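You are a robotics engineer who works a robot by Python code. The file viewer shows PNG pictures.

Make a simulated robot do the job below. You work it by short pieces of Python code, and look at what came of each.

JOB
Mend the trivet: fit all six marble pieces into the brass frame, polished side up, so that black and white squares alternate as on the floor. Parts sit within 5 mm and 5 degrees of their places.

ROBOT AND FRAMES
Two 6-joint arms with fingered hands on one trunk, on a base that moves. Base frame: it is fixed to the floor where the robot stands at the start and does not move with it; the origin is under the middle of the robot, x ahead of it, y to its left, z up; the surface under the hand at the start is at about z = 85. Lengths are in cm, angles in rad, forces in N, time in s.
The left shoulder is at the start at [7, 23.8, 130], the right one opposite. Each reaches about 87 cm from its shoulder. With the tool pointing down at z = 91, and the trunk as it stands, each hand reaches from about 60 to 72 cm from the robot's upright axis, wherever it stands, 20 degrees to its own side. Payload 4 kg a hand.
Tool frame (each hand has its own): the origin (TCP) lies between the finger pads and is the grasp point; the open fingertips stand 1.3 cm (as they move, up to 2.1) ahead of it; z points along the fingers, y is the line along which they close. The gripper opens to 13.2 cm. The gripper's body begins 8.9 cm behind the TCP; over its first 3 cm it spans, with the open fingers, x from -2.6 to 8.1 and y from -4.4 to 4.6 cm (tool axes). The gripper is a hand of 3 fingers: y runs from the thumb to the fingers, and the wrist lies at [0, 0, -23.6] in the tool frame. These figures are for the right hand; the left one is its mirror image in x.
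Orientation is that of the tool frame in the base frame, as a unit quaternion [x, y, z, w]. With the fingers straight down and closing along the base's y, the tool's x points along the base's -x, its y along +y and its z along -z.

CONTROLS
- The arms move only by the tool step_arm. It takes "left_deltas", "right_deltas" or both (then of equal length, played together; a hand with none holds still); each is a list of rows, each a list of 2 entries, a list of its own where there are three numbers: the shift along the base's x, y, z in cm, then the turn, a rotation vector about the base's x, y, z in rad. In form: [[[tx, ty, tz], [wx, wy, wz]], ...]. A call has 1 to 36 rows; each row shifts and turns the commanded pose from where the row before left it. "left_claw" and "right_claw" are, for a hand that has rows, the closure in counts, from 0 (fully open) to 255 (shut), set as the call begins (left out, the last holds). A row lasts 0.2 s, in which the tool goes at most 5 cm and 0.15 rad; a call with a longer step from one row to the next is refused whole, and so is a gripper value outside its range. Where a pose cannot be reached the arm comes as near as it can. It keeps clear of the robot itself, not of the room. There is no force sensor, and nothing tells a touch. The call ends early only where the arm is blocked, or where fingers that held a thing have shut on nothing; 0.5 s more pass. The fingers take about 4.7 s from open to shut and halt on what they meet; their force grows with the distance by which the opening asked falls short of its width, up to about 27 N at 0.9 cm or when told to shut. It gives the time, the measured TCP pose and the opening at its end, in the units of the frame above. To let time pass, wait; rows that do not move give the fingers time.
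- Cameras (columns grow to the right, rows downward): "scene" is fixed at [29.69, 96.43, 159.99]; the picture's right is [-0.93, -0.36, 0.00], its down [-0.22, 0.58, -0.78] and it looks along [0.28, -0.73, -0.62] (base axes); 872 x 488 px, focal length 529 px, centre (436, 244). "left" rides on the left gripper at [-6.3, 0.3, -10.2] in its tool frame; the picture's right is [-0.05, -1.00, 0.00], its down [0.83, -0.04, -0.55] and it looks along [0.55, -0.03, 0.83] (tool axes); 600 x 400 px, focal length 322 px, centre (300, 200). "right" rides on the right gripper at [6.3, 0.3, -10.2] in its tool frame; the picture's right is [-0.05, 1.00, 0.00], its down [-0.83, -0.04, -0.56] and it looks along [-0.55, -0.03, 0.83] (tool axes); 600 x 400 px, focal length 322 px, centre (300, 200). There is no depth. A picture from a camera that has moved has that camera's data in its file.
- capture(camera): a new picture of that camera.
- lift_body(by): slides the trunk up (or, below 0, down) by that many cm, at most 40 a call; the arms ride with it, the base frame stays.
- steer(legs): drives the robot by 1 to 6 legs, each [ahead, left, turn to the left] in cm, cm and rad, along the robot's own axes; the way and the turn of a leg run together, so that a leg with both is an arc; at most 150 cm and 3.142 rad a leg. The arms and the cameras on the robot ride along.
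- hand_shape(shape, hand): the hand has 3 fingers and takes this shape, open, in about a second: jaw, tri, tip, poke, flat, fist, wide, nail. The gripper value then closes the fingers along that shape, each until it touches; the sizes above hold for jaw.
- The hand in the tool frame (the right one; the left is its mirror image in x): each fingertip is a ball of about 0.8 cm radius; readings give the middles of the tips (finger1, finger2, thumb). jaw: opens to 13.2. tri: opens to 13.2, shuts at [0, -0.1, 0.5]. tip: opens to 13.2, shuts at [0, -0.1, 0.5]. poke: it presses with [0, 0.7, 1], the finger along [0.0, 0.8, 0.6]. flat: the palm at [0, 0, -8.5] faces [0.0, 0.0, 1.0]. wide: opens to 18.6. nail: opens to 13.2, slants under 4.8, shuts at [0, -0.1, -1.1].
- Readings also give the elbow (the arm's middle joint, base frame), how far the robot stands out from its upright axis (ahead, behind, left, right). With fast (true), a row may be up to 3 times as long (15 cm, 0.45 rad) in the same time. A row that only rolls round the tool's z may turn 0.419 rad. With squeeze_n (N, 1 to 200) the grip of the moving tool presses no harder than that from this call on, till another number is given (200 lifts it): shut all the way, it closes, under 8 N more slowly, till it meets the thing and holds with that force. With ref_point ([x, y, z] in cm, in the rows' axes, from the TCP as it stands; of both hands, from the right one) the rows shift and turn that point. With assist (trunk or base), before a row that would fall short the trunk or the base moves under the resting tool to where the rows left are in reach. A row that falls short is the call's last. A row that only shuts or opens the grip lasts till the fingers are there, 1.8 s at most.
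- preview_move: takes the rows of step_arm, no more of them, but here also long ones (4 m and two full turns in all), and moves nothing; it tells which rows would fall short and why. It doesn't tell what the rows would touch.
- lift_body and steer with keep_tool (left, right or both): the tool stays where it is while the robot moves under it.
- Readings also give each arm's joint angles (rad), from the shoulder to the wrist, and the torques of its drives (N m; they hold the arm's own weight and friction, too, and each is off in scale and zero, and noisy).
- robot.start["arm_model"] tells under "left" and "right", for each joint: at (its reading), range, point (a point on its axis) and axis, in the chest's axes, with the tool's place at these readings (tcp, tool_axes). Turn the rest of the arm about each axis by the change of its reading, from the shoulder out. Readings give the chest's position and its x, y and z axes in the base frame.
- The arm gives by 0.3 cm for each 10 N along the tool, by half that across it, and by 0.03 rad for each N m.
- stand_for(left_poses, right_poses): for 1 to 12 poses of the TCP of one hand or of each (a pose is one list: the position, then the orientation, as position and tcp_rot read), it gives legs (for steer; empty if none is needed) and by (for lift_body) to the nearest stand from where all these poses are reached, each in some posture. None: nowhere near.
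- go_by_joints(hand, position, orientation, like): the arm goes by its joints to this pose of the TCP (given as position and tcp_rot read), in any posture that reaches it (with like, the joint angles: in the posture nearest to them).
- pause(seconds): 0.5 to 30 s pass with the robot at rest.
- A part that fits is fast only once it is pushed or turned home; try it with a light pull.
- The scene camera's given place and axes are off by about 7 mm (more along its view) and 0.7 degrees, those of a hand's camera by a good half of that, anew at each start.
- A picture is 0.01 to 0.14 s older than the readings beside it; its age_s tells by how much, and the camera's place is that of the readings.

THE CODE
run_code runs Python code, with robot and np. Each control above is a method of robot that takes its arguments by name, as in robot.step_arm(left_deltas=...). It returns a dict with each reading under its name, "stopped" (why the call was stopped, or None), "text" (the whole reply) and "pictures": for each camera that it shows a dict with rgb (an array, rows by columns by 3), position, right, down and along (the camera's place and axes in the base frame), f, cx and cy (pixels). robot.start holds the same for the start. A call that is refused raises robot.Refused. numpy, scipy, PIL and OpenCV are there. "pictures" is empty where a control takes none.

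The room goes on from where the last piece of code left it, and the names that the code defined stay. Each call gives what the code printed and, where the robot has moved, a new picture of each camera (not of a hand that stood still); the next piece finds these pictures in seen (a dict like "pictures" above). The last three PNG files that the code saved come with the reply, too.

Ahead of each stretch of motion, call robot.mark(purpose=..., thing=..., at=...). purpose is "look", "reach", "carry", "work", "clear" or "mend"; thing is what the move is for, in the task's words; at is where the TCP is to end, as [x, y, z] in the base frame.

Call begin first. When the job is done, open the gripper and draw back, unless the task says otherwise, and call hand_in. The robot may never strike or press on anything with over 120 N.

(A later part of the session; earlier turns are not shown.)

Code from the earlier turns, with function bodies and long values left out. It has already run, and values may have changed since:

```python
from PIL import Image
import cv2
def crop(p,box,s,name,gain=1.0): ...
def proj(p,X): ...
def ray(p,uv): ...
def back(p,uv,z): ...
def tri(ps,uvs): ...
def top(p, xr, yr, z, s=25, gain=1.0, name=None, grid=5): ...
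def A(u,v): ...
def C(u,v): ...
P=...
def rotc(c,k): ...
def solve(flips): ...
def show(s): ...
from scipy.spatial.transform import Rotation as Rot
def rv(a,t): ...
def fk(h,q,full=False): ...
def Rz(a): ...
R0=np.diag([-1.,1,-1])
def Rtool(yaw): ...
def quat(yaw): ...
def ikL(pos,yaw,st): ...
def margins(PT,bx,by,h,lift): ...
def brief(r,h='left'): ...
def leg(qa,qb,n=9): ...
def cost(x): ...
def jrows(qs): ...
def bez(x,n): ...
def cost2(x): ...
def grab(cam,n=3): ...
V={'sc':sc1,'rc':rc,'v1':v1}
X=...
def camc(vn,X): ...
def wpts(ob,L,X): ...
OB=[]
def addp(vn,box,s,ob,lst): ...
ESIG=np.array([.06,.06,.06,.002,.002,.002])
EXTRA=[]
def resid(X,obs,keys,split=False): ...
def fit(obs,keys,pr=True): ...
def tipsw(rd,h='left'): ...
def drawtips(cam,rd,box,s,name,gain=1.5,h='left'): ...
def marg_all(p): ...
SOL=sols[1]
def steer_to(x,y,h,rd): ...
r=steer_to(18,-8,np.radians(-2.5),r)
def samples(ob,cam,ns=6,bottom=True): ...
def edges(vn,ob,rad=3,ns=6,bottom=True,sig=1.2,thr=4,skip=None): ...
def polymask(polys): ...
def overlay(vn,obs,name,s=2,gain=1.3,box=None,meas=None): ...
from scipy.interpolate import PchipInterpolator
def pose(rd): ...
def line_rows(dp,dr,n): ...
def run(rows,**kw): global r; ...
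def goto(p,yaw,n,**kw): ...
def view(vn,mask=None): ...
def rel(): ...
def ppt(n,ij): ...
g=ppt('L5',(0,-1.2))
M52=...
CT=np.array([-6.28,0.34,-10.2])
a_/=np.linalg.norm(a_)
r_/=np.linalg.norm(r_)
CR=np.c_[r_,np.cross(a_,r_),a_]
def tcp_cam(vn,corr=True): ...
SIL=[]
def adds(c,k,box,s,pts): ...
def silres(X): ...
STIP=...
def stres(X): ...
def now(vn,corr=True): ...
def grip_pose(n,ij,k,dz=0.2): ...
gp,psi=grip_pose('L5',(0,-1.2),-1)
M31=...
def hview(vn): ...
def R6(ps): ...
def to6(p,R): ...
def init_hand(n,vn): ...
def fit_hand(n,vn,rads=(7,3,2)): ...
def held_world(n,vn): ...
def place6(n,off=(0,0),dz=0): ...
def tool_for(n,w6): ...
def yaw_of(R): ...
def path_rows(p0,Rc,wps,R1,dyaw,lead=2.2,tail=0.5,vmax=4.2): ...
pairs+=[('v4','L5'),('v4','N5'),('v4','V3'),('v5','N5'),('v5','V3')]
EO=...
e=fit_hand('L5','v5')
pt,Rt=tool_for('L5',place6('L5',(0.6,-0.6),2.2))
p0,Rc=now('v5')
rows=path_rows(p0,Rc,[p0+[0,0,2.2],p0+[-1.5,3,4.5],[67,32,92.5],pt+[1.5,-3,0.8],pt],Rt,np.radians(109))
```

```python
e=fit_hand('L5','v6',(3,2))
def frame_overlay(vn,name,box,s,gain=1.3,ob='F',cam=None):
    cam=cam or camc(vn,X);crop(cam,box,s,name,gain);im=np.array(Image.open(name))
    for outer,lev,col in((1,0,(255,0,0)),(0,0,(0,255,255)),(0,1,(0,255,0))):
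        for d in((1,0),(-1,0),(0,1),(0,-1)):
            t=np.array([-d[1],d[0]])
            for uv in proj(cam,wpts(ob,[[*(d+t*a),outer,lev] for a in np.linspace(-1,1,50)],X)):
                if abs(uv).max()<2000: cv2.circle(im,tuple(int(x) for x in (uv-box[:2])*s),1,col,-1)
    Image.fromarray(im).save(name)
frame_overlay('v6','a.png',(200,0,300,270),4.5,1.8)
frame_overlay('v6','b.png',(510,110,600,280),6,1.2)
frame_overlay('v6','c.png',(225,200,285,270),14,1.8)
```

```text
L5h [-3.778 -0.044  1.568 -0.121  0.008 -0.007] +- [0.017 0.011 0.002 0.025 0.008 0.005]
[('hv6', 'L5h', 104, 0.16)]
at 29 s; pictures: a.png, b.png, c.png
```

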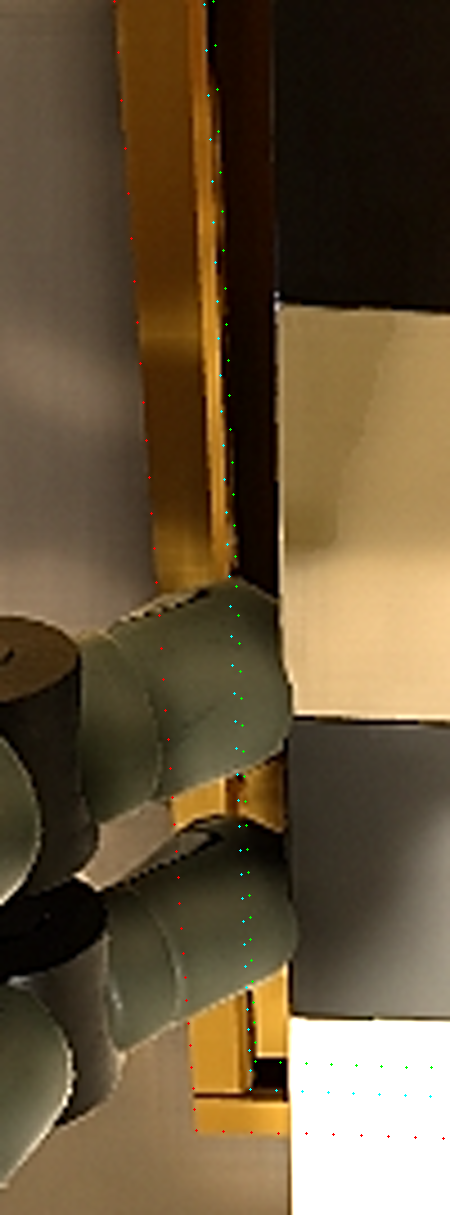

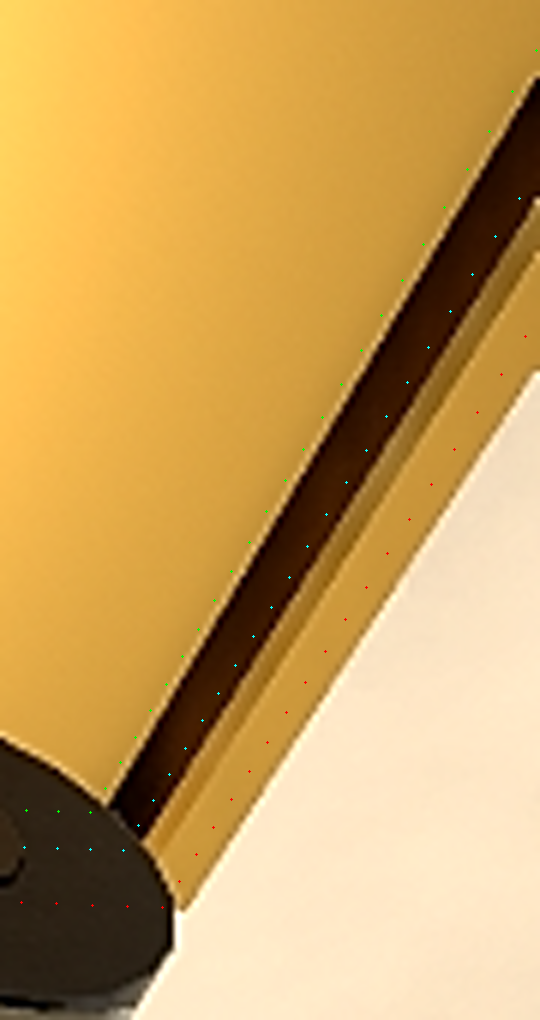

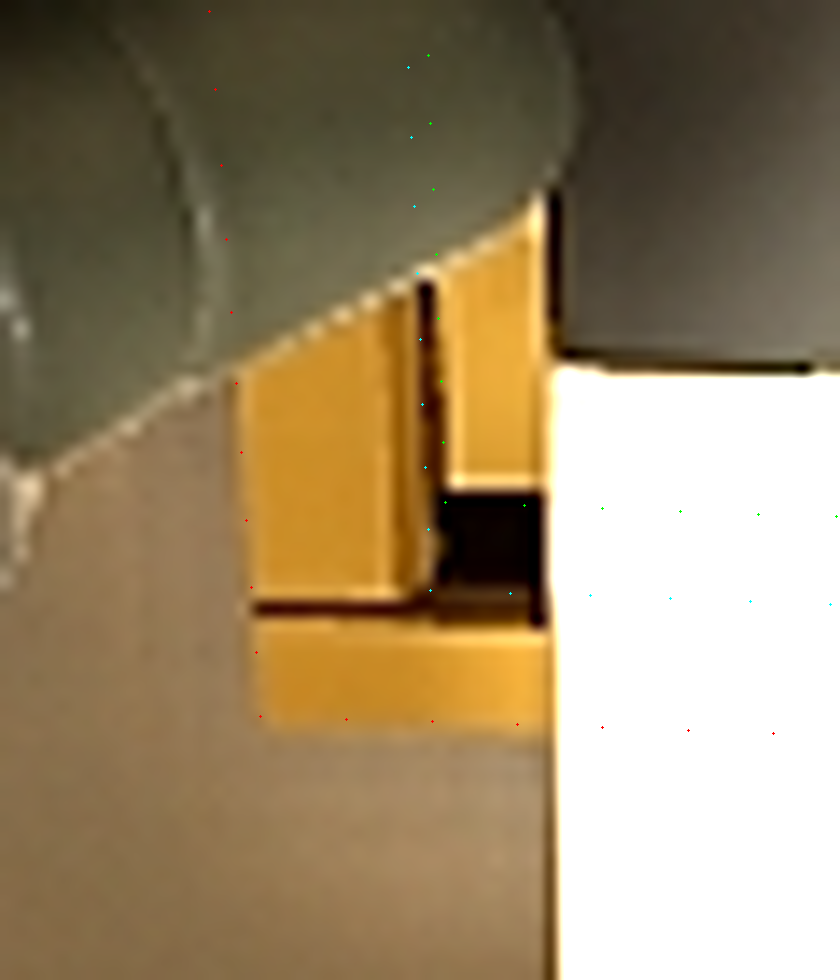

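```python
_w=wpts
def wpts(ob,L,X):
    if ob[0]!='F': return _w(ob,L,X)
    L=np.asarray(L,float);ps=X[ob]
    h=np.select([L[:,2]==1,L[:,2]==2],[X['fo'][0],X['fi'][0]+X['ch'][0]],X['fi'][0])
    z=np.select([L[:,2]>0,L[:,3]>0],[X['zr'][0],X['zf'][0]],X['zw'][0])
    return np.c_[L[:,:2]*h[:,None],z]@Rz(ps[2]).T+[ps[0],ps[1],0]
X['ch']=np.array([.15]);X['zw']=X['zr'].copy();X['zr']=X['zr']+.15
def addl(vn,box,s,d,outer,lev,pts,ob='F',sig=0.4):
    cam=camc(vn,X);d=np.array(d);t=np.array([-d[1],d[0]]);a=np.linspace(-1.1,1.1,441)
    LL=np.array([[*(d+t*x),outer,lev] for x in a]);uv=proj(cam,wpts(ob,LL,X));pts=np.array(pts)/s+box;L=[];N=[]
    for p in pts:
        i=min(np.argmin(np.linalg.norm(uv-p,axis=1)),439);tt=uv[i+1]-uv[i];tt/=np.linalg.norm(tt);L.append(LL[i]);N.append([-tt[1],tt[0]])
    OB.append(dict(v=vn,ob=ob,L=np.array(L),uv=pts,n=np.array(N),sig=sig))
b=(510,110)
addl('v6',b,6,(0,-1),0,1,[(538,76),(108,806)]);addl('v6',b,6,(0,-1),0,0,[(538,198),(140,840)]);addl('v6',b,6,(0,-1),2,0,[(538,252),(160,862)]);addl('v6',b,6,(0,-1),1,0,[(538,370),(180,912)])
addl('v6',(200,0),4.5,(0,1),1,0,[(116,0),(157,580),(194,1120)]);addl('v6',(200,0),4.5,(0,1),2,0,[(190,0),(212,550)])
b=(225,200)
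addl('v6',b,14,(0,1),2,0,[(392,320),(400,580)]);addl('v6',b,14,(0,1),0,0,[(416,300)]);addl('v6',b,14,(0,1),0,1,[(440,300),(446,480)])
for o_,l_,p_ in((0,1,(495,491)),(0,0,(495,590)),(2,0,(495,629)),(1,0,(400,733))): addl('v6',b,14,(-1,0),o_,l_,[p_])
keys=lambda:[k for k in X if not k.endswith('h') or k in('th','ch')]
for _ in range(2): fit(OB+EO,keys(),False)
print({k:X[k].round(3) for k in('left','scene','zt','th','e_v6','F','zf','zw','zr','fi','fo','ch')})
print([(o['v'],d.round(1).tolist()) for o,d in zip(OB,resid(X,OB,[],True)) if o['ob']=='F'])
frame_overlay('sc','a.png',(290,365,440,488),8,1.3)
frame_overlay('v1','b.png',(205,295,380,400),7,1.3)
```

```text
{'left': array([ 0.003,  0.027, -0.452, -0.009, -0.005,  0.005]), 'scene': array([-0.494, -0.476, -0.448,  0.018,  0.005, -0.007]), 'zt': array([87.032]), 'th': array([1.391]), 'e_v6': array([-0.02 ,  0.005, -0.051,  0.001,  0.   ,  0.   ]), 'F': array([57.851, 53.702,  0.299]), 'zf': array([86.176]), 'zw': array([86.732]), 'zr': array([86.845]), 'fi': array([7.995]), 'fo': array([8.714]), 'ch': array([0.131])}
[('sc', [-0.0, -0.1, 0.2, -0.5, -0.3, -0.1, -0.5, -0.1, 0.3, 0.3, -0.3, 0.0, 0.0, -0.2, -0.3, 0.3, 0.5, -0.0, 0.4, 0.1]), ('v1', [0.2, 0.9, 0.1, -0.0, -0.2, -0.4, 0.3, 0.1, -0.3, 0.2, -0.7, -0.2, 0.5, -0.4]), ('v6', [0.2, -0.2]), ('v6', [0.0, 0.4]), ('v6', [-0.2, -0.7]), ('v6', [-0.2, 0.6]), ('v6', [0.0, 0.0, -0.2]), ('v6', [0.2, -0.6]), ('v6', [0.6, 0.3]), ('v6', [-0.3]), ('v6', [-0.0, -0.1]), ('v6', [0.4]), ('v6', [-0.3]), ('v6', [0.0]), ('v6', [-0.0])]
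at 29 s; pictures: a.png, b.png
```

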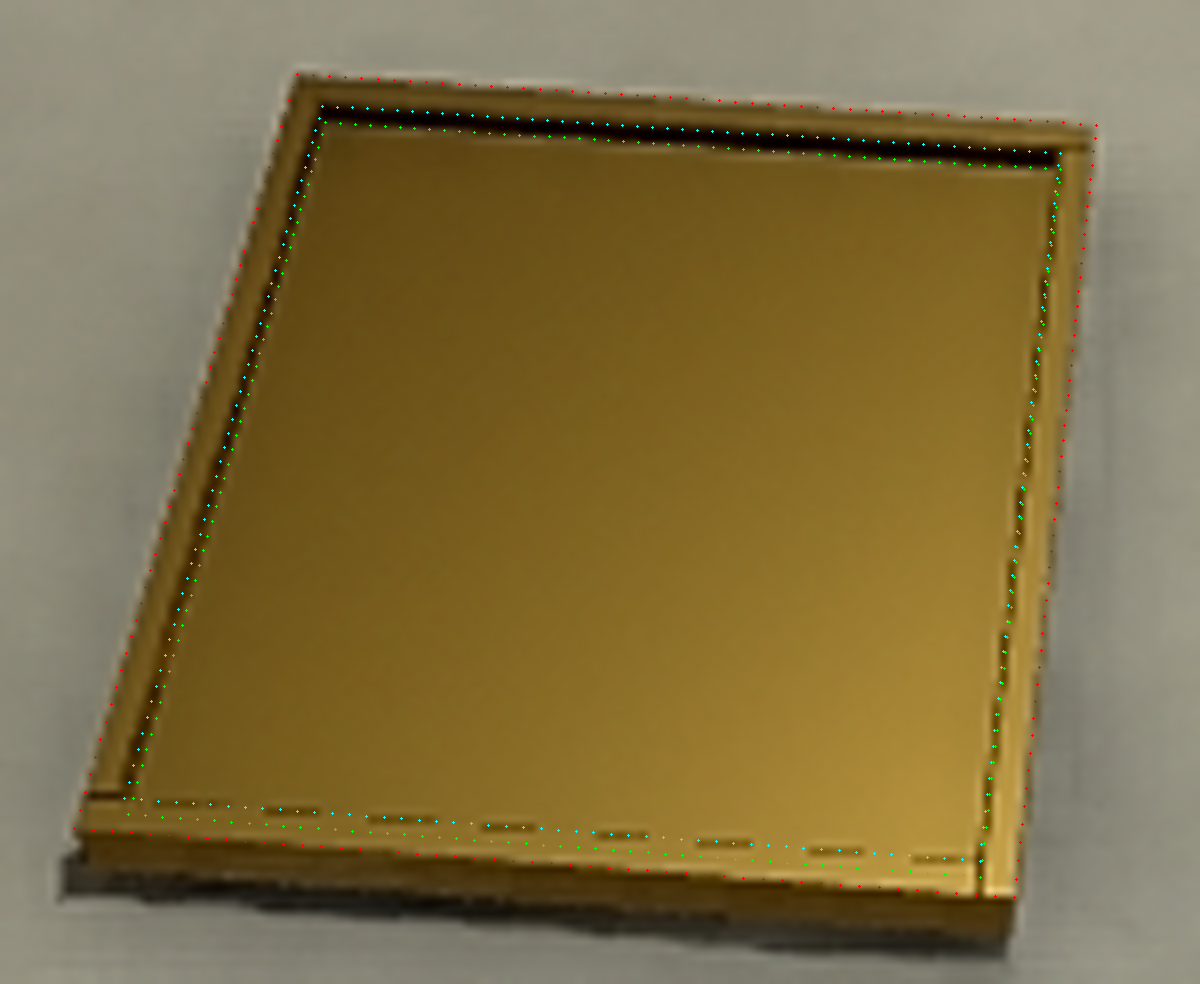

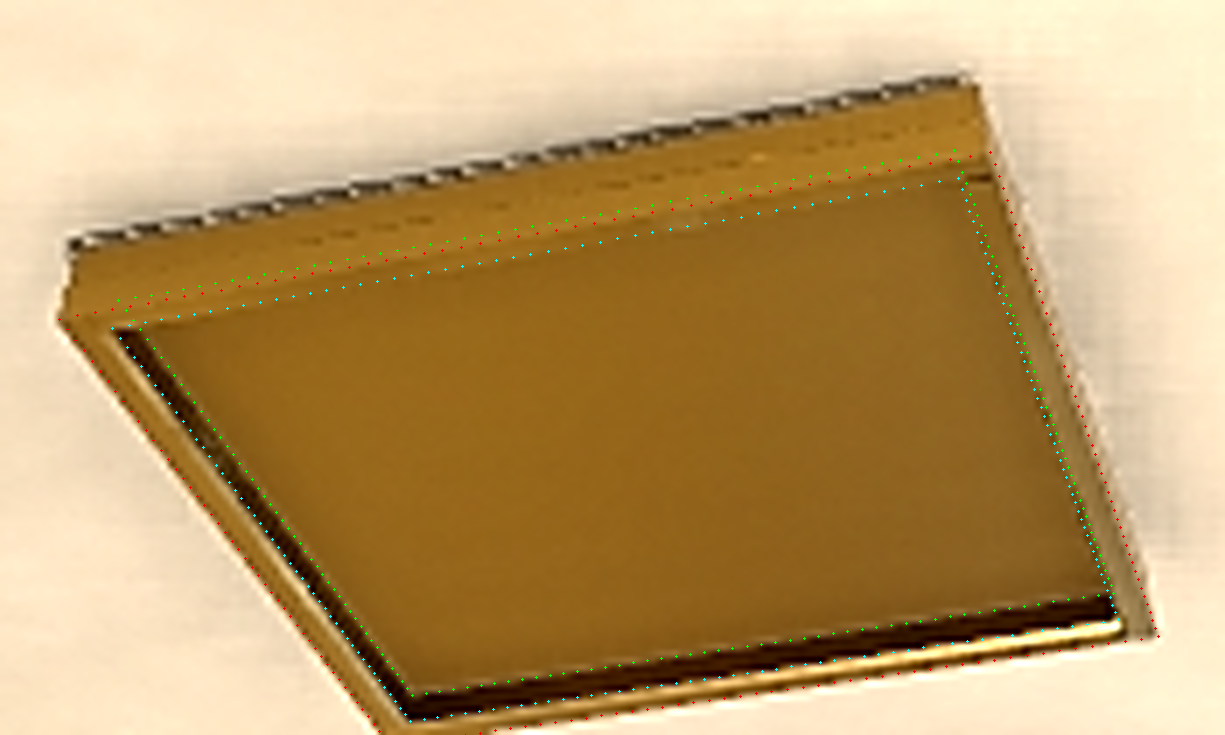

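```python
def pmask(cam,ob,levels=(0,1),dil=5):
    m=np.zeros(cam['rgb'].shape[:2],np.uint8)
    for (i,j) in P[ob[:2]]:
        W=wpts(ob,[[i,j,a*1.04,b*1.04,l] for a in(-1,1) for b in(-1,1) for l in levels],X)
        if ((W-cam['position'])@cam['along']).min()<1: continue
        cv2.fillConvexPoly(m,cv2.convexHull(np.clip(proj(cam,W),-5000,5000).astype(np.int32)),1)
    return cv2.dilate(m,np.ones((dil,dil),np.uint8))
H0={'L5':np.array([-3.786,0,1.57,-0.106,0.004,0])}
def fit_hand(n,vn,rads=(7,3,2),pr=True):
    h=hview(vn);old=EXTRA[:]
    EXTRA[:]=[lambda X:(X[n+'h']-H0[n])[3:]/[.04,.005,.005]]
    for rad in rads:
        e=edges(h,n+'h',rad,ns=10,bottom=False,sig=0.9);fit([e],[n+'h'],pr and rad==rads[-1])
    EXTRA[:]=old
    return e
def inframe(n,w6):
    t=place6(n);d=Rz(-X['F'][2])@np.r_[w6[:2]-t[:2],0];dy=(w6[2]-t[2]+np.pi)%(2*np.pi)-np.pi
    k=SOL[n][0];c=np.mean([rotc(q,k) for q in P[n]],0)*3.2;dc=d[:2]+dy*np.array([-c[1],c[0]])
    print(n,'centre off (frame axes)',dc.round(3),'yaw deg',round(np.degrees(dy),2),*(['dz',round(w6[3]-t[3],2),'tilt',w6[4:].round(3)] if len(w6)==6 else []))
PLACED=[]
def locate(vn,held=None,rads=(4,2),free=(),frame=True):
    for rad in rads:
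        cam=camc(vn,X);hm=pmask(camc('h'+vn,X),held+'h') if held else np.zeros((400,600),np.uint8)
        pm={n:pmask(cam,n+'@',dil=3) for n in PLACED}
        es=[edges(vn,'F',rad,ns=14,sig=1.0,skip=np.max([hm]+list(pm.values()),0))] if frame else []
        for n in PLACED: es.append(edges(vn,n+'@',rad,ns=8,bottom=False,sig=1.0,skip=np.max([hm]+[m for k,m in pm.items() if k!=n],0)))
        es=[e for e in es if e]
        old=EXTRA[:];EXTRA[:]=[];fit(es,['e_'+vn]+list(free),rad==rads[-1]);EXTRA[:]=old
    return es
def shift_to(n,vn,w6,nrows,**kw):
    p0,Rc=tcp_cam(vn);pt,Rt=tool_for(n,w6);dr=Rot.from_matrix(Rt@Rc.T).as_rotvec();print('move',(pt-p0).round(2),dr.round(4))
    return run(line_rows(pt-p0,dr,nrows),**kw)
fit_hand('L5','v6',(2,));inframe('L5',held_world('L5','v6'))
shift_to('L5','v6',place6('L5',(0.05,-0.05),0.9),4);view('v7',M31)
eh=fit_hand('L5','v7',(3,2));es=locate('v7','L5');inframe('L5',held_world('L5','v7'))
overlay('v7',['F'],'a.png',2.4,meas=es)
```

```text
L5h [-3.783 -0.038  1.567 -0.127  0.006 -0.005] +- [0.011 0.008 0.001 0.016 0.004 0.003]
[('hv6', 'L5h', 104, 0.16)]
L5 centre off (frame axes) [ 0.446 -0.777] yaw deg -0.14 dz 2.21 tilt [ 0.009 -0.003]
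move [-0.59  0.58 -1.33] [-0.0092  0.0035  0.0024]
t 29.9 stop None pos [53.68, 59.17, 88.65] yaw,ry,rx [17.25 -0.31 -0.53] gap 2.75 q [-0.126, 1.07, 0.0, 1.035, 1.203, -1.211, 1.407] 
   tq [5.13, 15.76, 0.04, 2.08, -0.13, 0.18, -0.03] tips [[-1.09, 2.13, 0.49], [1.22, 2.07, 0.47], [0.0, -2.17, 0.43]] base [18.59, -7.42, -0.037] chest [18.66, -7.62, 140.16]
L5h [-3.782 -0.038  1.567 -0.126  0.006 -0.005] +- [0.011 0.008 0.001 0.016 0.004 0.003]
[('hv7', 'L5h', 105, 0.15)]
e_v7 [-0.014  0.002  0.01  -0.     0.    -0.   ] +- [0.054 0.03  0.029 0.002 0.002 0.002]
[('v7', 'F', 56, 0.09)]
L5 centre off (frame axes) [ 0.185 -0.109] yaw deg -0.24 dz 0.95 tilt [-0.    -0.006]
at 30 s; pictures: scene, left, a.png
```

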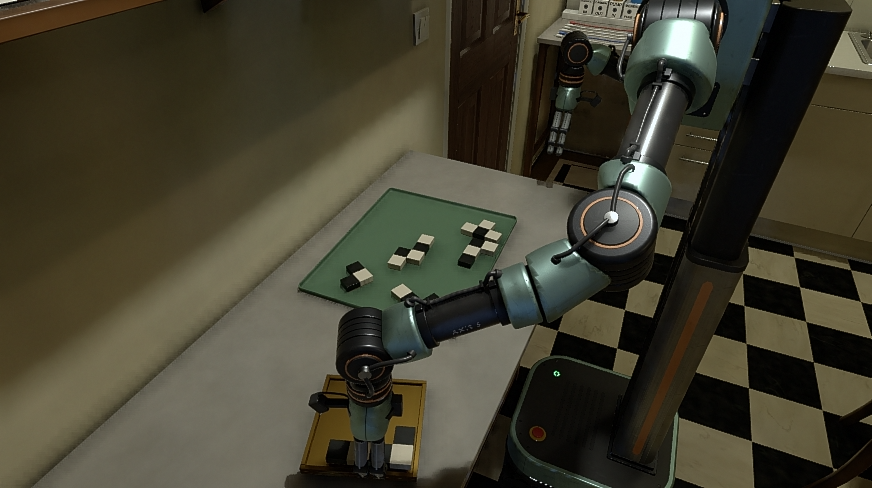

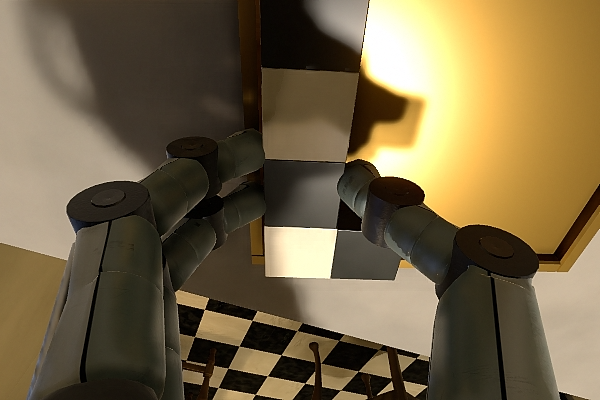

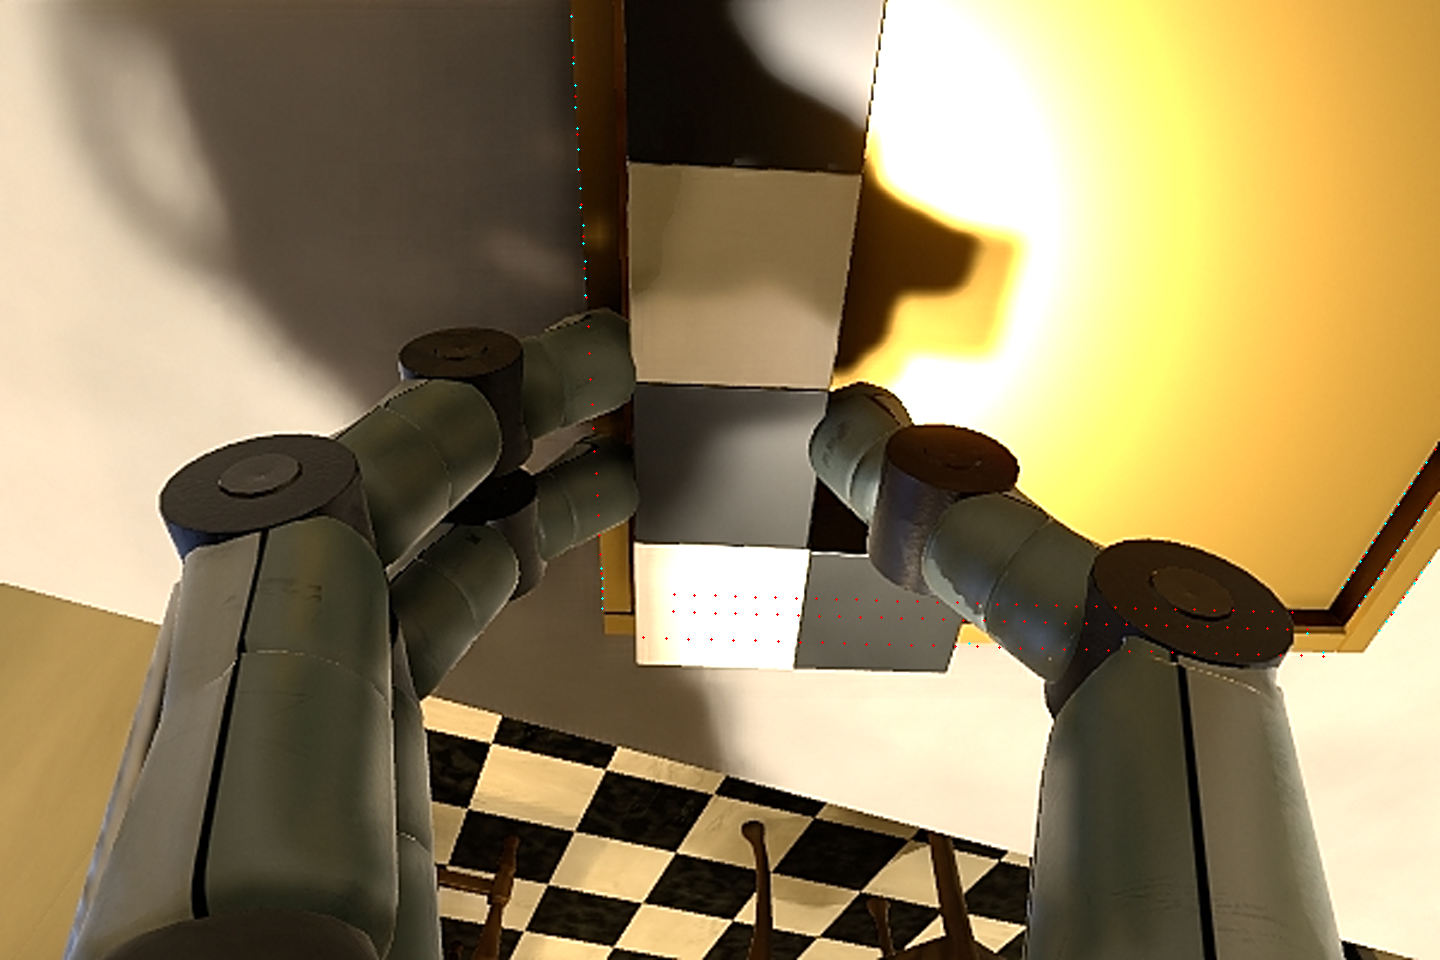

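```python
frame_overlay('v7','a.png',(235,235,275,280),18,1.5)
frame_overlay('v7','b.png',(385,245,425,285),18,1.1)
frame_overlay('v7','c.png',(530,225,600,285),14,1.1)
```

```text
at 30 s; pictures: a.png, b.png, c.png
```

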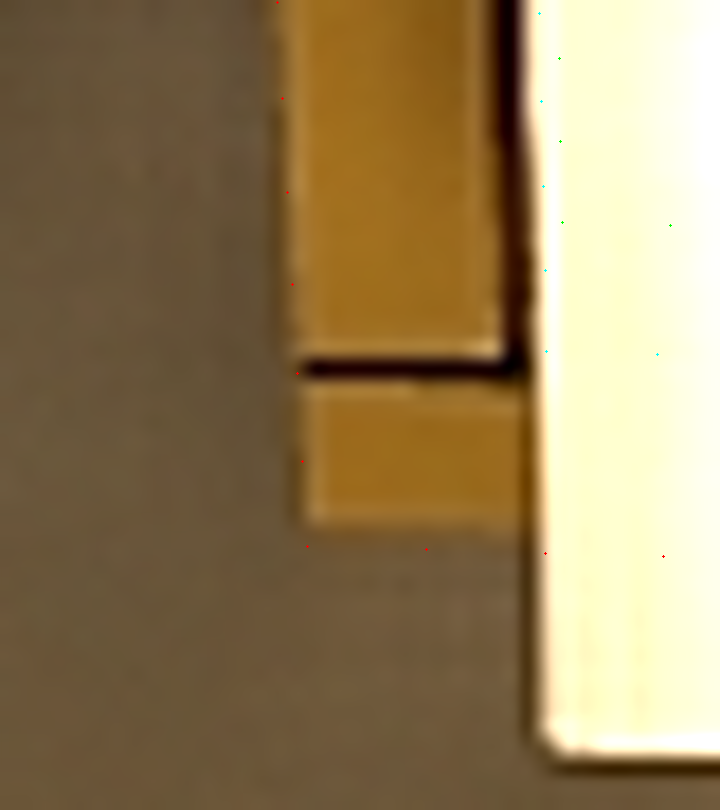

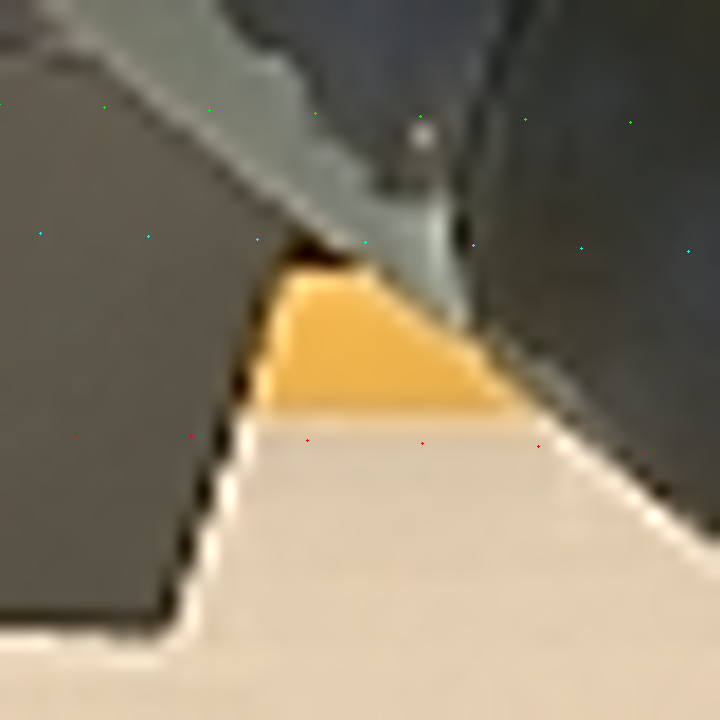

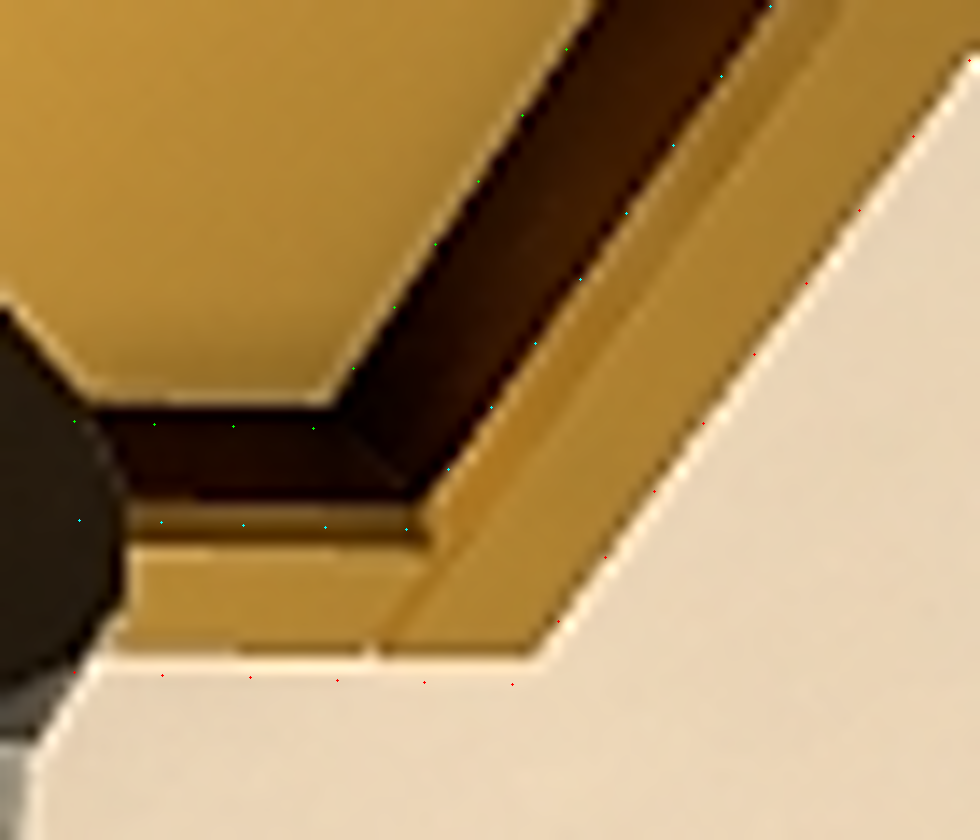

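```python
addl('v7',(235,235),18,(-1,0),1,0,[(410,531)]);addl('v7',(385,245),18,(-1,0),1,0,[(380,420)])
b=(530,225)
addl('v7',b,14,(-1,0),1,0,[(180,652),(480,659)]);addl('v7',b,14,(-1,0),0,1,[(220,406)]);addl('v7',b,14,(-1,0),0,0,[(260,504)]);addl('v7',b,14,(-1,0),2,0,[(260,545)]);addl('v7',b,14,(0,-1),2,0,[(830,10),(470,510)])
EO+=es
for _ in range(2): fit(OB+EO,keys(),False)
print({k:X[k].round(3) for k in('left','zt','th','e_v6','e_v7','F','zf','zw','zr','fi','fo','ch')})
fit_hand('L5','v7',(2,));inframe('L5',held_world('L5','v6'));inframe('L5',held_world('L5','v7'))
shift_to('L5','v7',place6('L5',(0,0),0.5),2);view('v8',M31)
def polymask(polys,d=9):
    m=np.zeros((400,600),np.uint8)
    for p in polys: cv2.fillPoly(m,[np.array(p,np.int32)],1)
    return cv2.dilate(m,np.ones((d,d),np.uint8))
_s=samples
def samples(ob,cam,ns=6,bottom=True):
    if ob[0]!='F': return _s(ob,cam,ns,bottom)
    L=[];L2=[]
    for d in((1,0),(-1,0),(0,1),(0,-1)):
        nw=Rz(X[ob][2])@np.r_[d,0];t=np.array([-d[1],d[0]])
        for outer,lev in((1,0),(0,0),(0,1)):
            v=cam['position']-wpts(ob,[[*d,outer,lev]],X)[0]
            if v@nw/v[2]>-(0.05 if outer else 0.3): continue
            for s in np.r_[np.linspace(-.88,.88,ns*4),[-.975,-.96,-.945,-.92,.92,.945,.96,.975]]:
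                L.append([*(d+t*s),outer,lev]);L2.append([*(d+t*(s+.01)),outer,lev])
    return np.array(L),np.array(L2)
eh=fit_hand('L5','v8',(3,2));es=locate('v8','L5',(3,2));inframe('L5',held_world('L5','v8'))
overlay('v8',['F'],'a.png',2.4,meas=es)
```

```text
{'left': array([ 0.002,  0.027, -0.447, -0.009, -0.005,  0.006]), 'zt': array([87.033]), 'th': array([1.391]), 'e_v6': array([ 0.007,  0.009, -0.056,  0.001, -0.   ,  0.001]), 'e_v7': array([-0.042, -0.005,  0.007, -0.001,  0.   , -0.001]), 'F': array([57.892, 53.706,  0.299]), 'zf': array([86.182]), 'zw': array([86.741]), 'zr': array([86.84]), 'fi': array([7.992]), 'fo': array([8.714]), 'ch': array([0.125])}
L5h [-3.784 -0.034  1.566 -0.127  0.006 -0.005] +- [0.011 0.008 0.001 0.016 0.004 0.003]
[('hv7', 'L5h', 105, 0.16)]
L5 centre off (frame axes) [ 0.436 -0.775] yaw deg -0.15 dz 2.19 tilt [ 0.009 -0.004]
L5 centre off (frame axes) [ 0.106 -0.102] yaw deg -0.31 dz 0.95 tilt [-0.001 -0.005]
move [-0.13  0.06 -0.47] [0.0012 0.0054 0.0055]
t 30.5 stop None pos [53.64, 59.23, 88.33] yaw,ry,rx [17.72  0.35 -0.75] gap 2.75 q [-0.098, 1.052, 0.0, 1.005, 1.18, -1.225, 1.396] 
   tq [5.11, 15.77, 0.01, 1.93, 0.01, 0.13, -0.05] tips [[-1.09, 2.13, 0.49], [1.22, 2.07, 0.47], [0.0, -2.17, 0.43]] base [18.59, -7.42, -0.037] chest [18.67, -7.63, 140.16]
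L5h [-3.783 -0.035  1.566 -0.13   0.007 -0.007] +- [0.012 0.008 0.001 0.016 0.004 0.003]
[('hv8', 'L5h', 105, 0.16)]
e_v8 [ 0.023  0.029 -0.002  0.    -0.001  0.   ] +- [0.04  0.045 0.04  0.002 0.002 0.002]
[('v8', 'F', 55, 0.19)]
L5 centre off (frame axes) [0.13  0.159] yaw deg 0.33 dz 0.73 tilt [-0.004  0.   ]
at 31 s; pictures: scene, left, a.png
```

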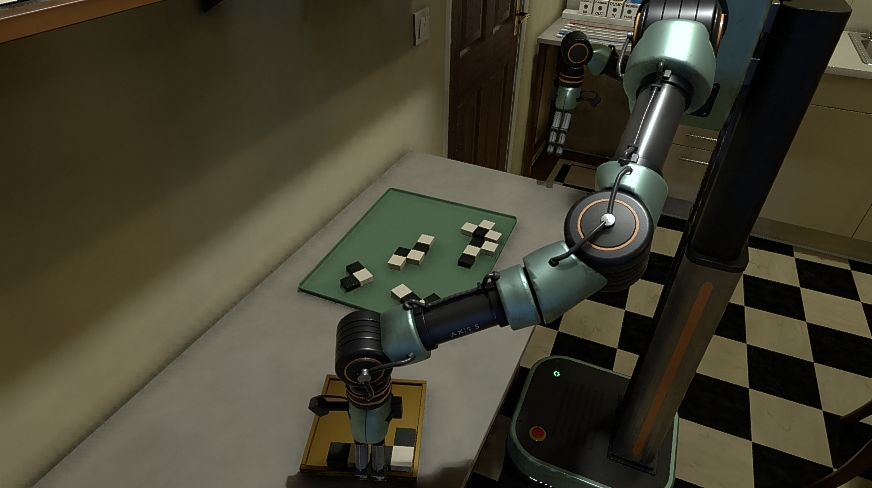

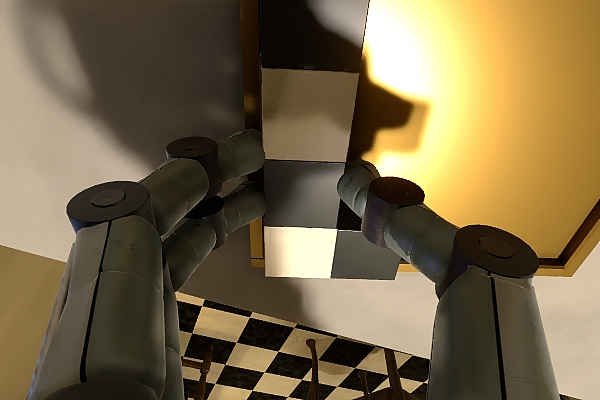

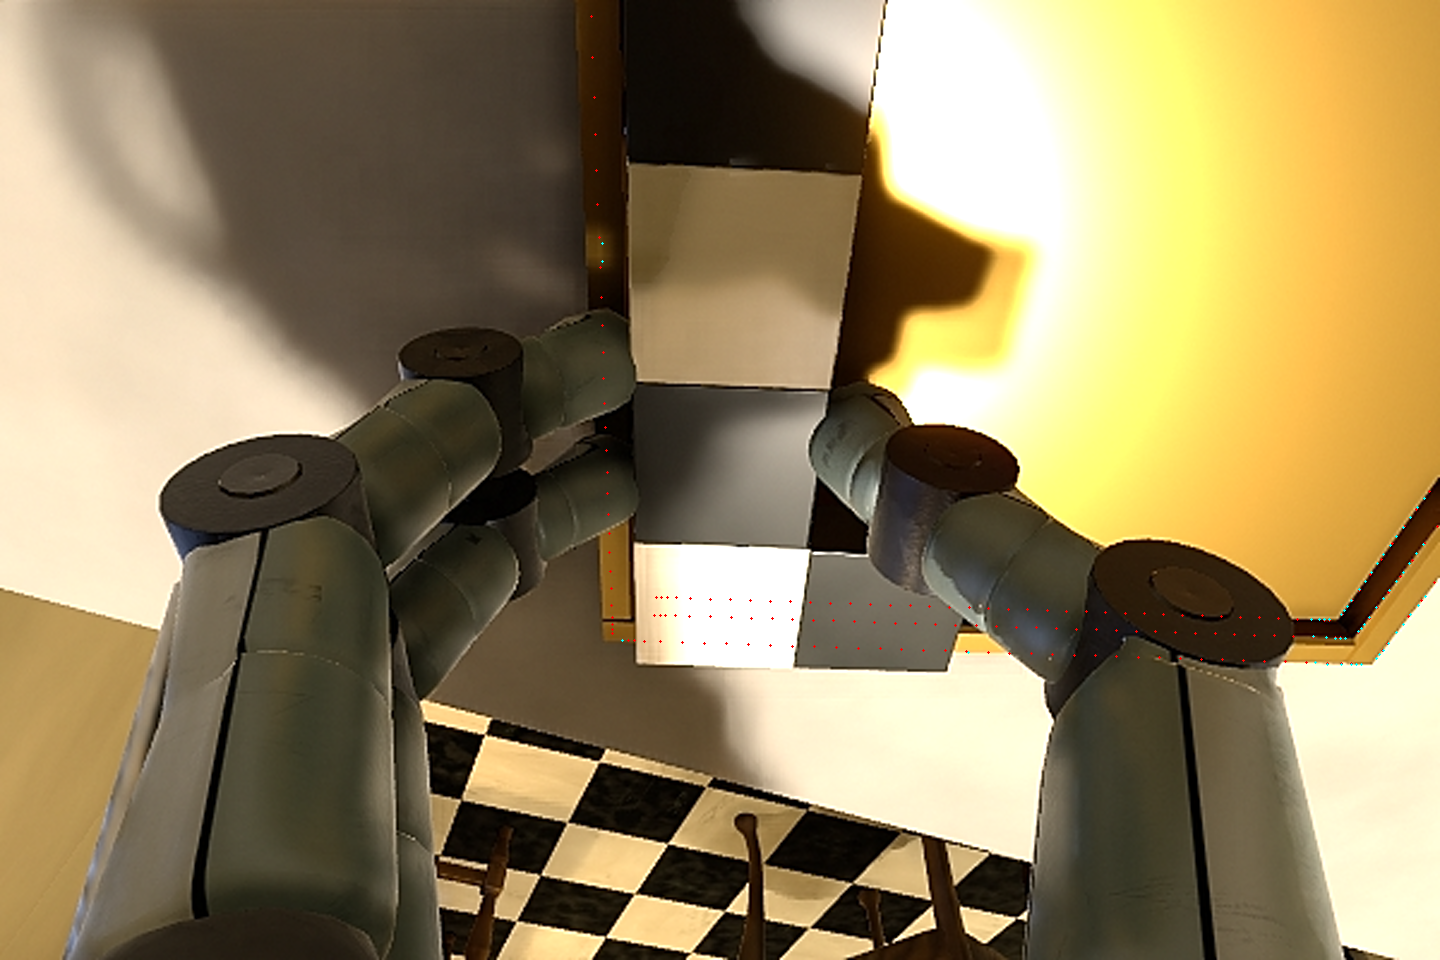

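```python
def fuse(vn):
    # replace the picture's camera pose by the mean of it and the one from the TCP reading
    if V[vn].get('fused'): return
    pc,Rc_=tcp_cam(vn,True)
    p1,R1=tcp_cam(vn,False);p2,R2=pose(V[vn]['rd']);V[vn]['raw']=(p1,R1)
    p=(p1+p2)/2;R=Rot.from_matrix([R1,R2]).mean().as_matrix();C=R@CR
    V[vn].update(position=p+R@CT,right=C[:,0],down=C[:,1],along=C[:,2],fused=True)
    X['e_'+vn]=np.r_[pc+Rc_@CT-V[vn]['position'],Rot.from_matrix(Rc_@R.T).as_rotvec()]
for i in range(1,9): fuse('v%d'%i)
X['e_v8']=np.zeros(6)
_view=view
def view(vn,mask=None): _view(vn,mask);fuse(vn);X['e_'+vn]=np.zeros(6)
rel()
es=locate('v8','L5',(7,4,2));inframe('L5',held_world('L5','v8'))
print(V['v8']['raw'][0],tcp_cam('v8')[0],tcp_cam('v7')[0])
overlay('v8',['F'],'a.png',2.4,meas=es)
c=camc('sc',X);c['rgb']=V['v8']['scene']['rgb'];frame_overlay('sc','b.png',(290,365,440,488),8,1.5,cam=c)
```

```text
[ -6.38   0.5  -10.17] [-0.0546 -0.9985  0.0004] [ 0.5544 -0.03    0.8317]
[ -6.26   0.36 -10.25] [-0.0527 -0.9986  0.0007] [ 0.5542 -0.0287  0.8319]
[ -6.28   0.36 -10.15] [-0.053  -0.9986  0.0007] [ 0.5549 -0.0289  0.8314]
[ -6.25   0.3  -10.22] [-0.0522 -0.9986 -0.0002] [ 0.5553 -0.0292  0.8312]
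[ -6.33   0.24 -10.23] [-0.0511 -0.9987  0.0008] [ 0.5543 -0.0277  0.8319]
[ -6.33   0.24 -10.23] [-0.0512 -0.9987  0.0007] [ 0.5544 -0.0278  0.8318]
[ -6.25   0.27 -10.24] [-0.0531 -0.9986  0.0009] [ 0.5558 -0.0288  0.8308]
[ -6.27   0.26 -10.18] [-0.0516 -0.9987  0.0015] [ 0.5555 -0.0275  0.8311]
[ -6.23   0.37 -10.24] [-0.0523 -0.9986  0.0004] [ 0.5542 -0.0288  0.8319]
e_v8 [-0.067 -0.162 -0.115  0.     0.    -0.001] +- [0.035 0.023 0.028 0.001 0.002 0.001]
[('v8', 'F', 76, 0.11)]
L5 centre off (frame axes) [ 0.02 -0.02] yaw deg 0.28 dz 0.59 tilt [-0.004  0.002]
[53.53489328 59.25934363 88.41117316] [53.51407239 59.08808713 88.25828054] [53.62642315 59.0378169  88.64410953]
at 31 s; pictures: a.png, b.png
```

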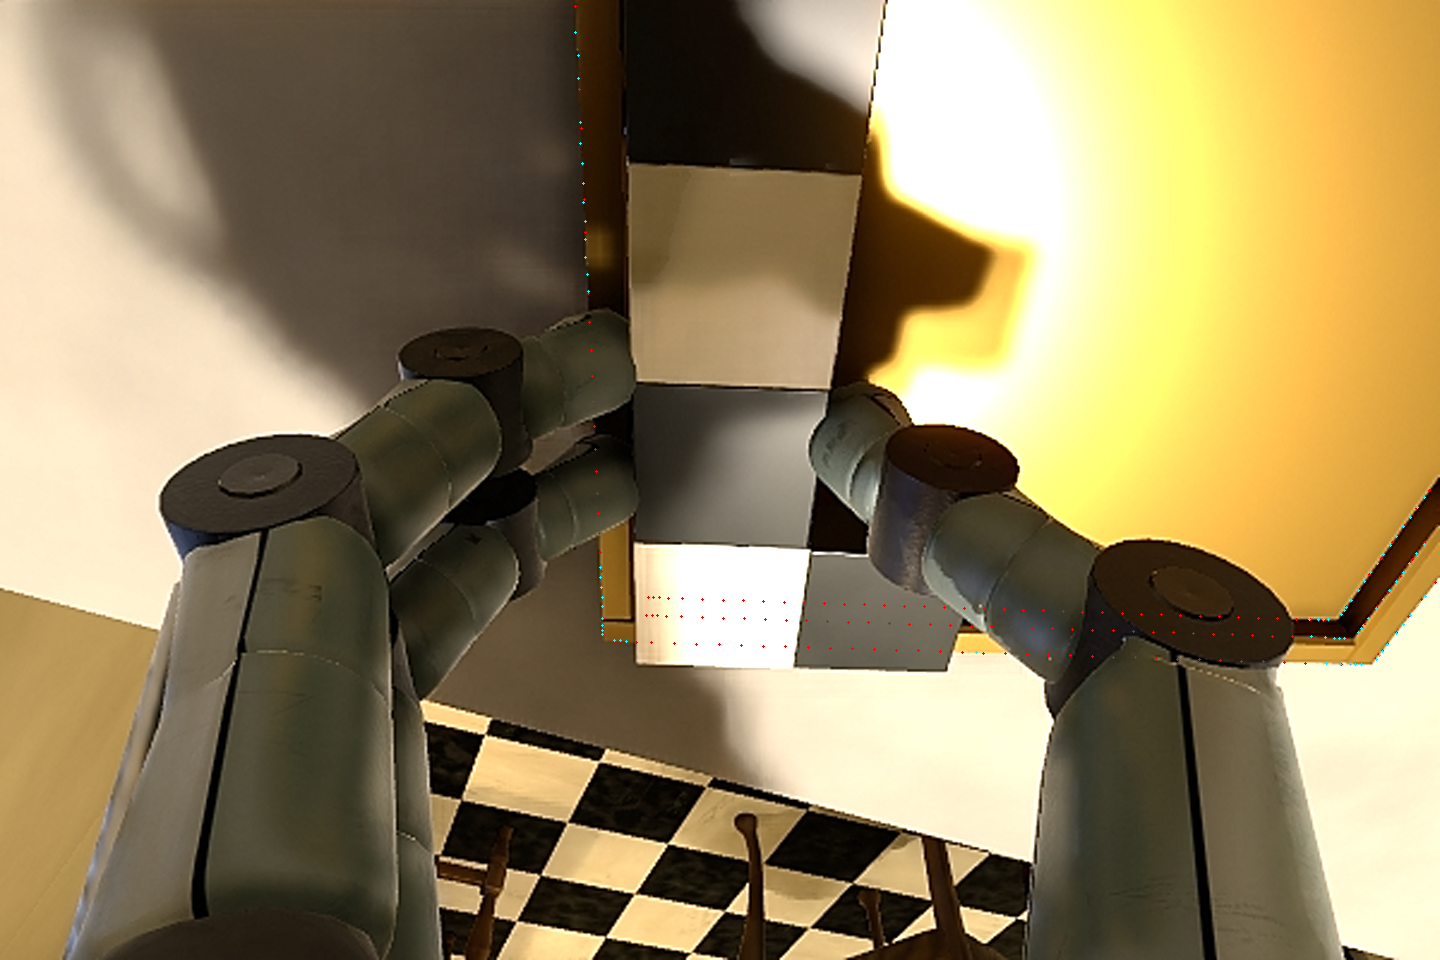

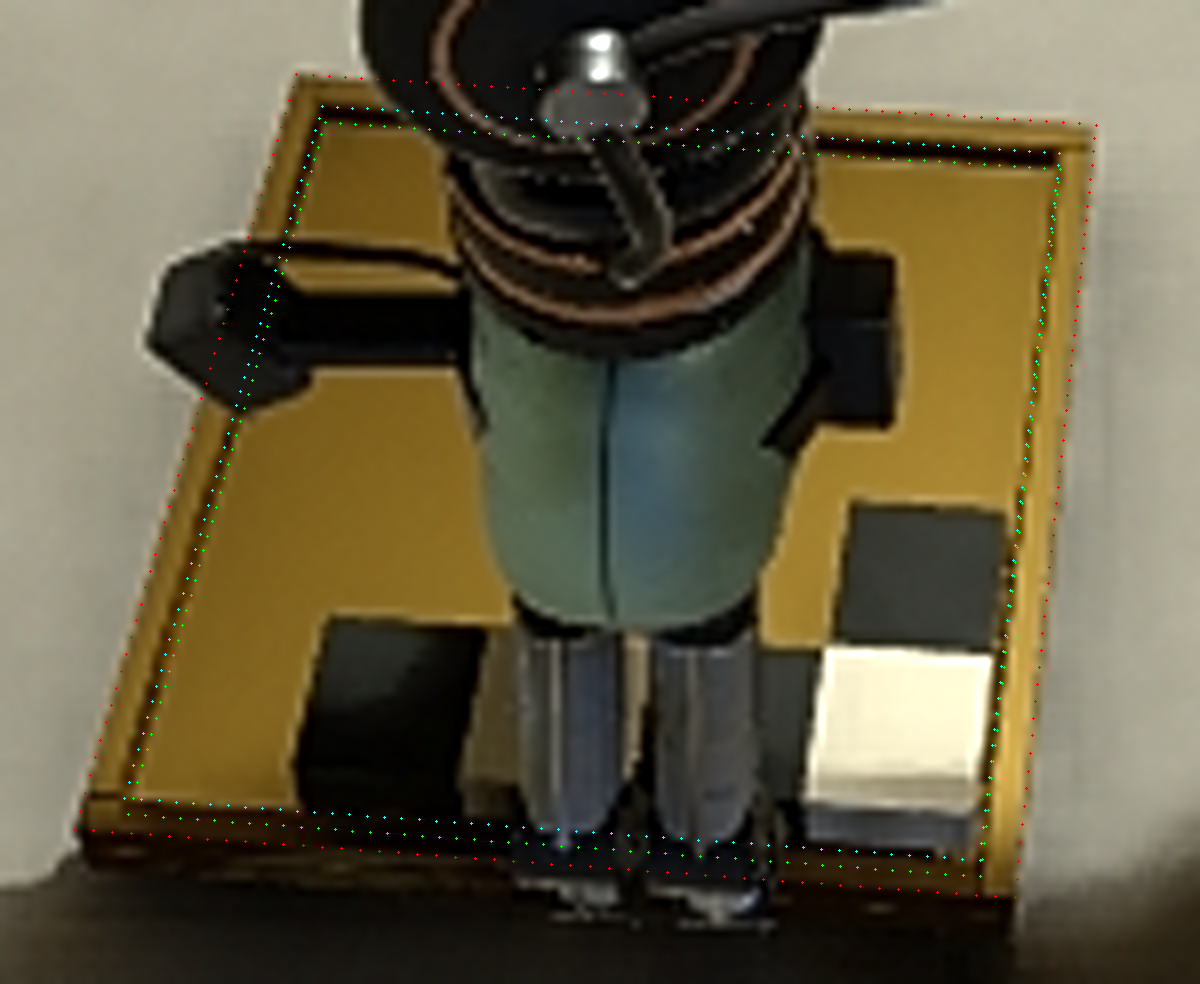

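```python
ESIG[:3]=0.09
run([[[-0.02,0.01,-0.12],[0,0,-0.002]]])
robot.mark(purpose='clear',thing='long L marble piece',at=r['left_position'])
run([[[0,0,0],[0,0,0]]],left_claw=178);view('v9')
M40=cv2.dilate(M31,np.ones((5,25),np.uint8));V['v9']['mask']=M40
X['L5@']=place6('L5')[:3];PLACED.append('L5')
es=locate('v9',None,(7,4,2),free=['L5@']);inframe('L5',X['L5@'])
overlay('v9',['F','L5@'],'a.png',2.4,meas=es)
```

```text
t 30.8 stop None pos [53.6, 59.23, 88.31] yaw,ry,rx [17.72  0.25 -0.62] gap 2.75 q [-0.101, 1.052, 0.0, 1.007, 1.18, -1.222, 1.398] 
   tq [3.94, 15.23, 0.06, 1.54, -0.05, 0.01, -0.09] tips [[-1.09, 2.13, 0.49], [1.22, 2.07, 0.47], [0.0, -2.17, 0.43]] base [18.59, -7.42, -0.037] chest [18.64, -7.66, 140.16]
t 32.1 stop None pos [53.41, 59.3, 88.09] yaw,ry,rx [17.72  0.36 -0.64] gap 4.04 q [-0.093, 1.047, 0.0, 0.997, 1.175, -1.225, 1.391] 
   tq [5.57, 14.86, 0.07, 1.76, -0.08, 0.11, -0.08] tips [[-1.18, 2.85, 0.52], [1.2, 2.84, 0.65], [0.01, -2.88, 0.37]] base [18.59, -7.42, -0.037] chest [18.64, -7.67, 140.16]
e_v9 [-0.088 -0.121 -0.086 -0.004 -0.001  0.001] +- [0.037 0.023 0.028 0.001 0.002 0.001]
L5@ [49.841 57.778  1.874] +- [0.028 0.021 0.002]
[('v9', 'F', 64, 0.19), ('v9', 'L5@', 74, 0.37)]
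L5 centre off (frame axes) [-0.092 -0.121] yaw deg 0.25
at 32 s; pictures: scene, left, a.png
```

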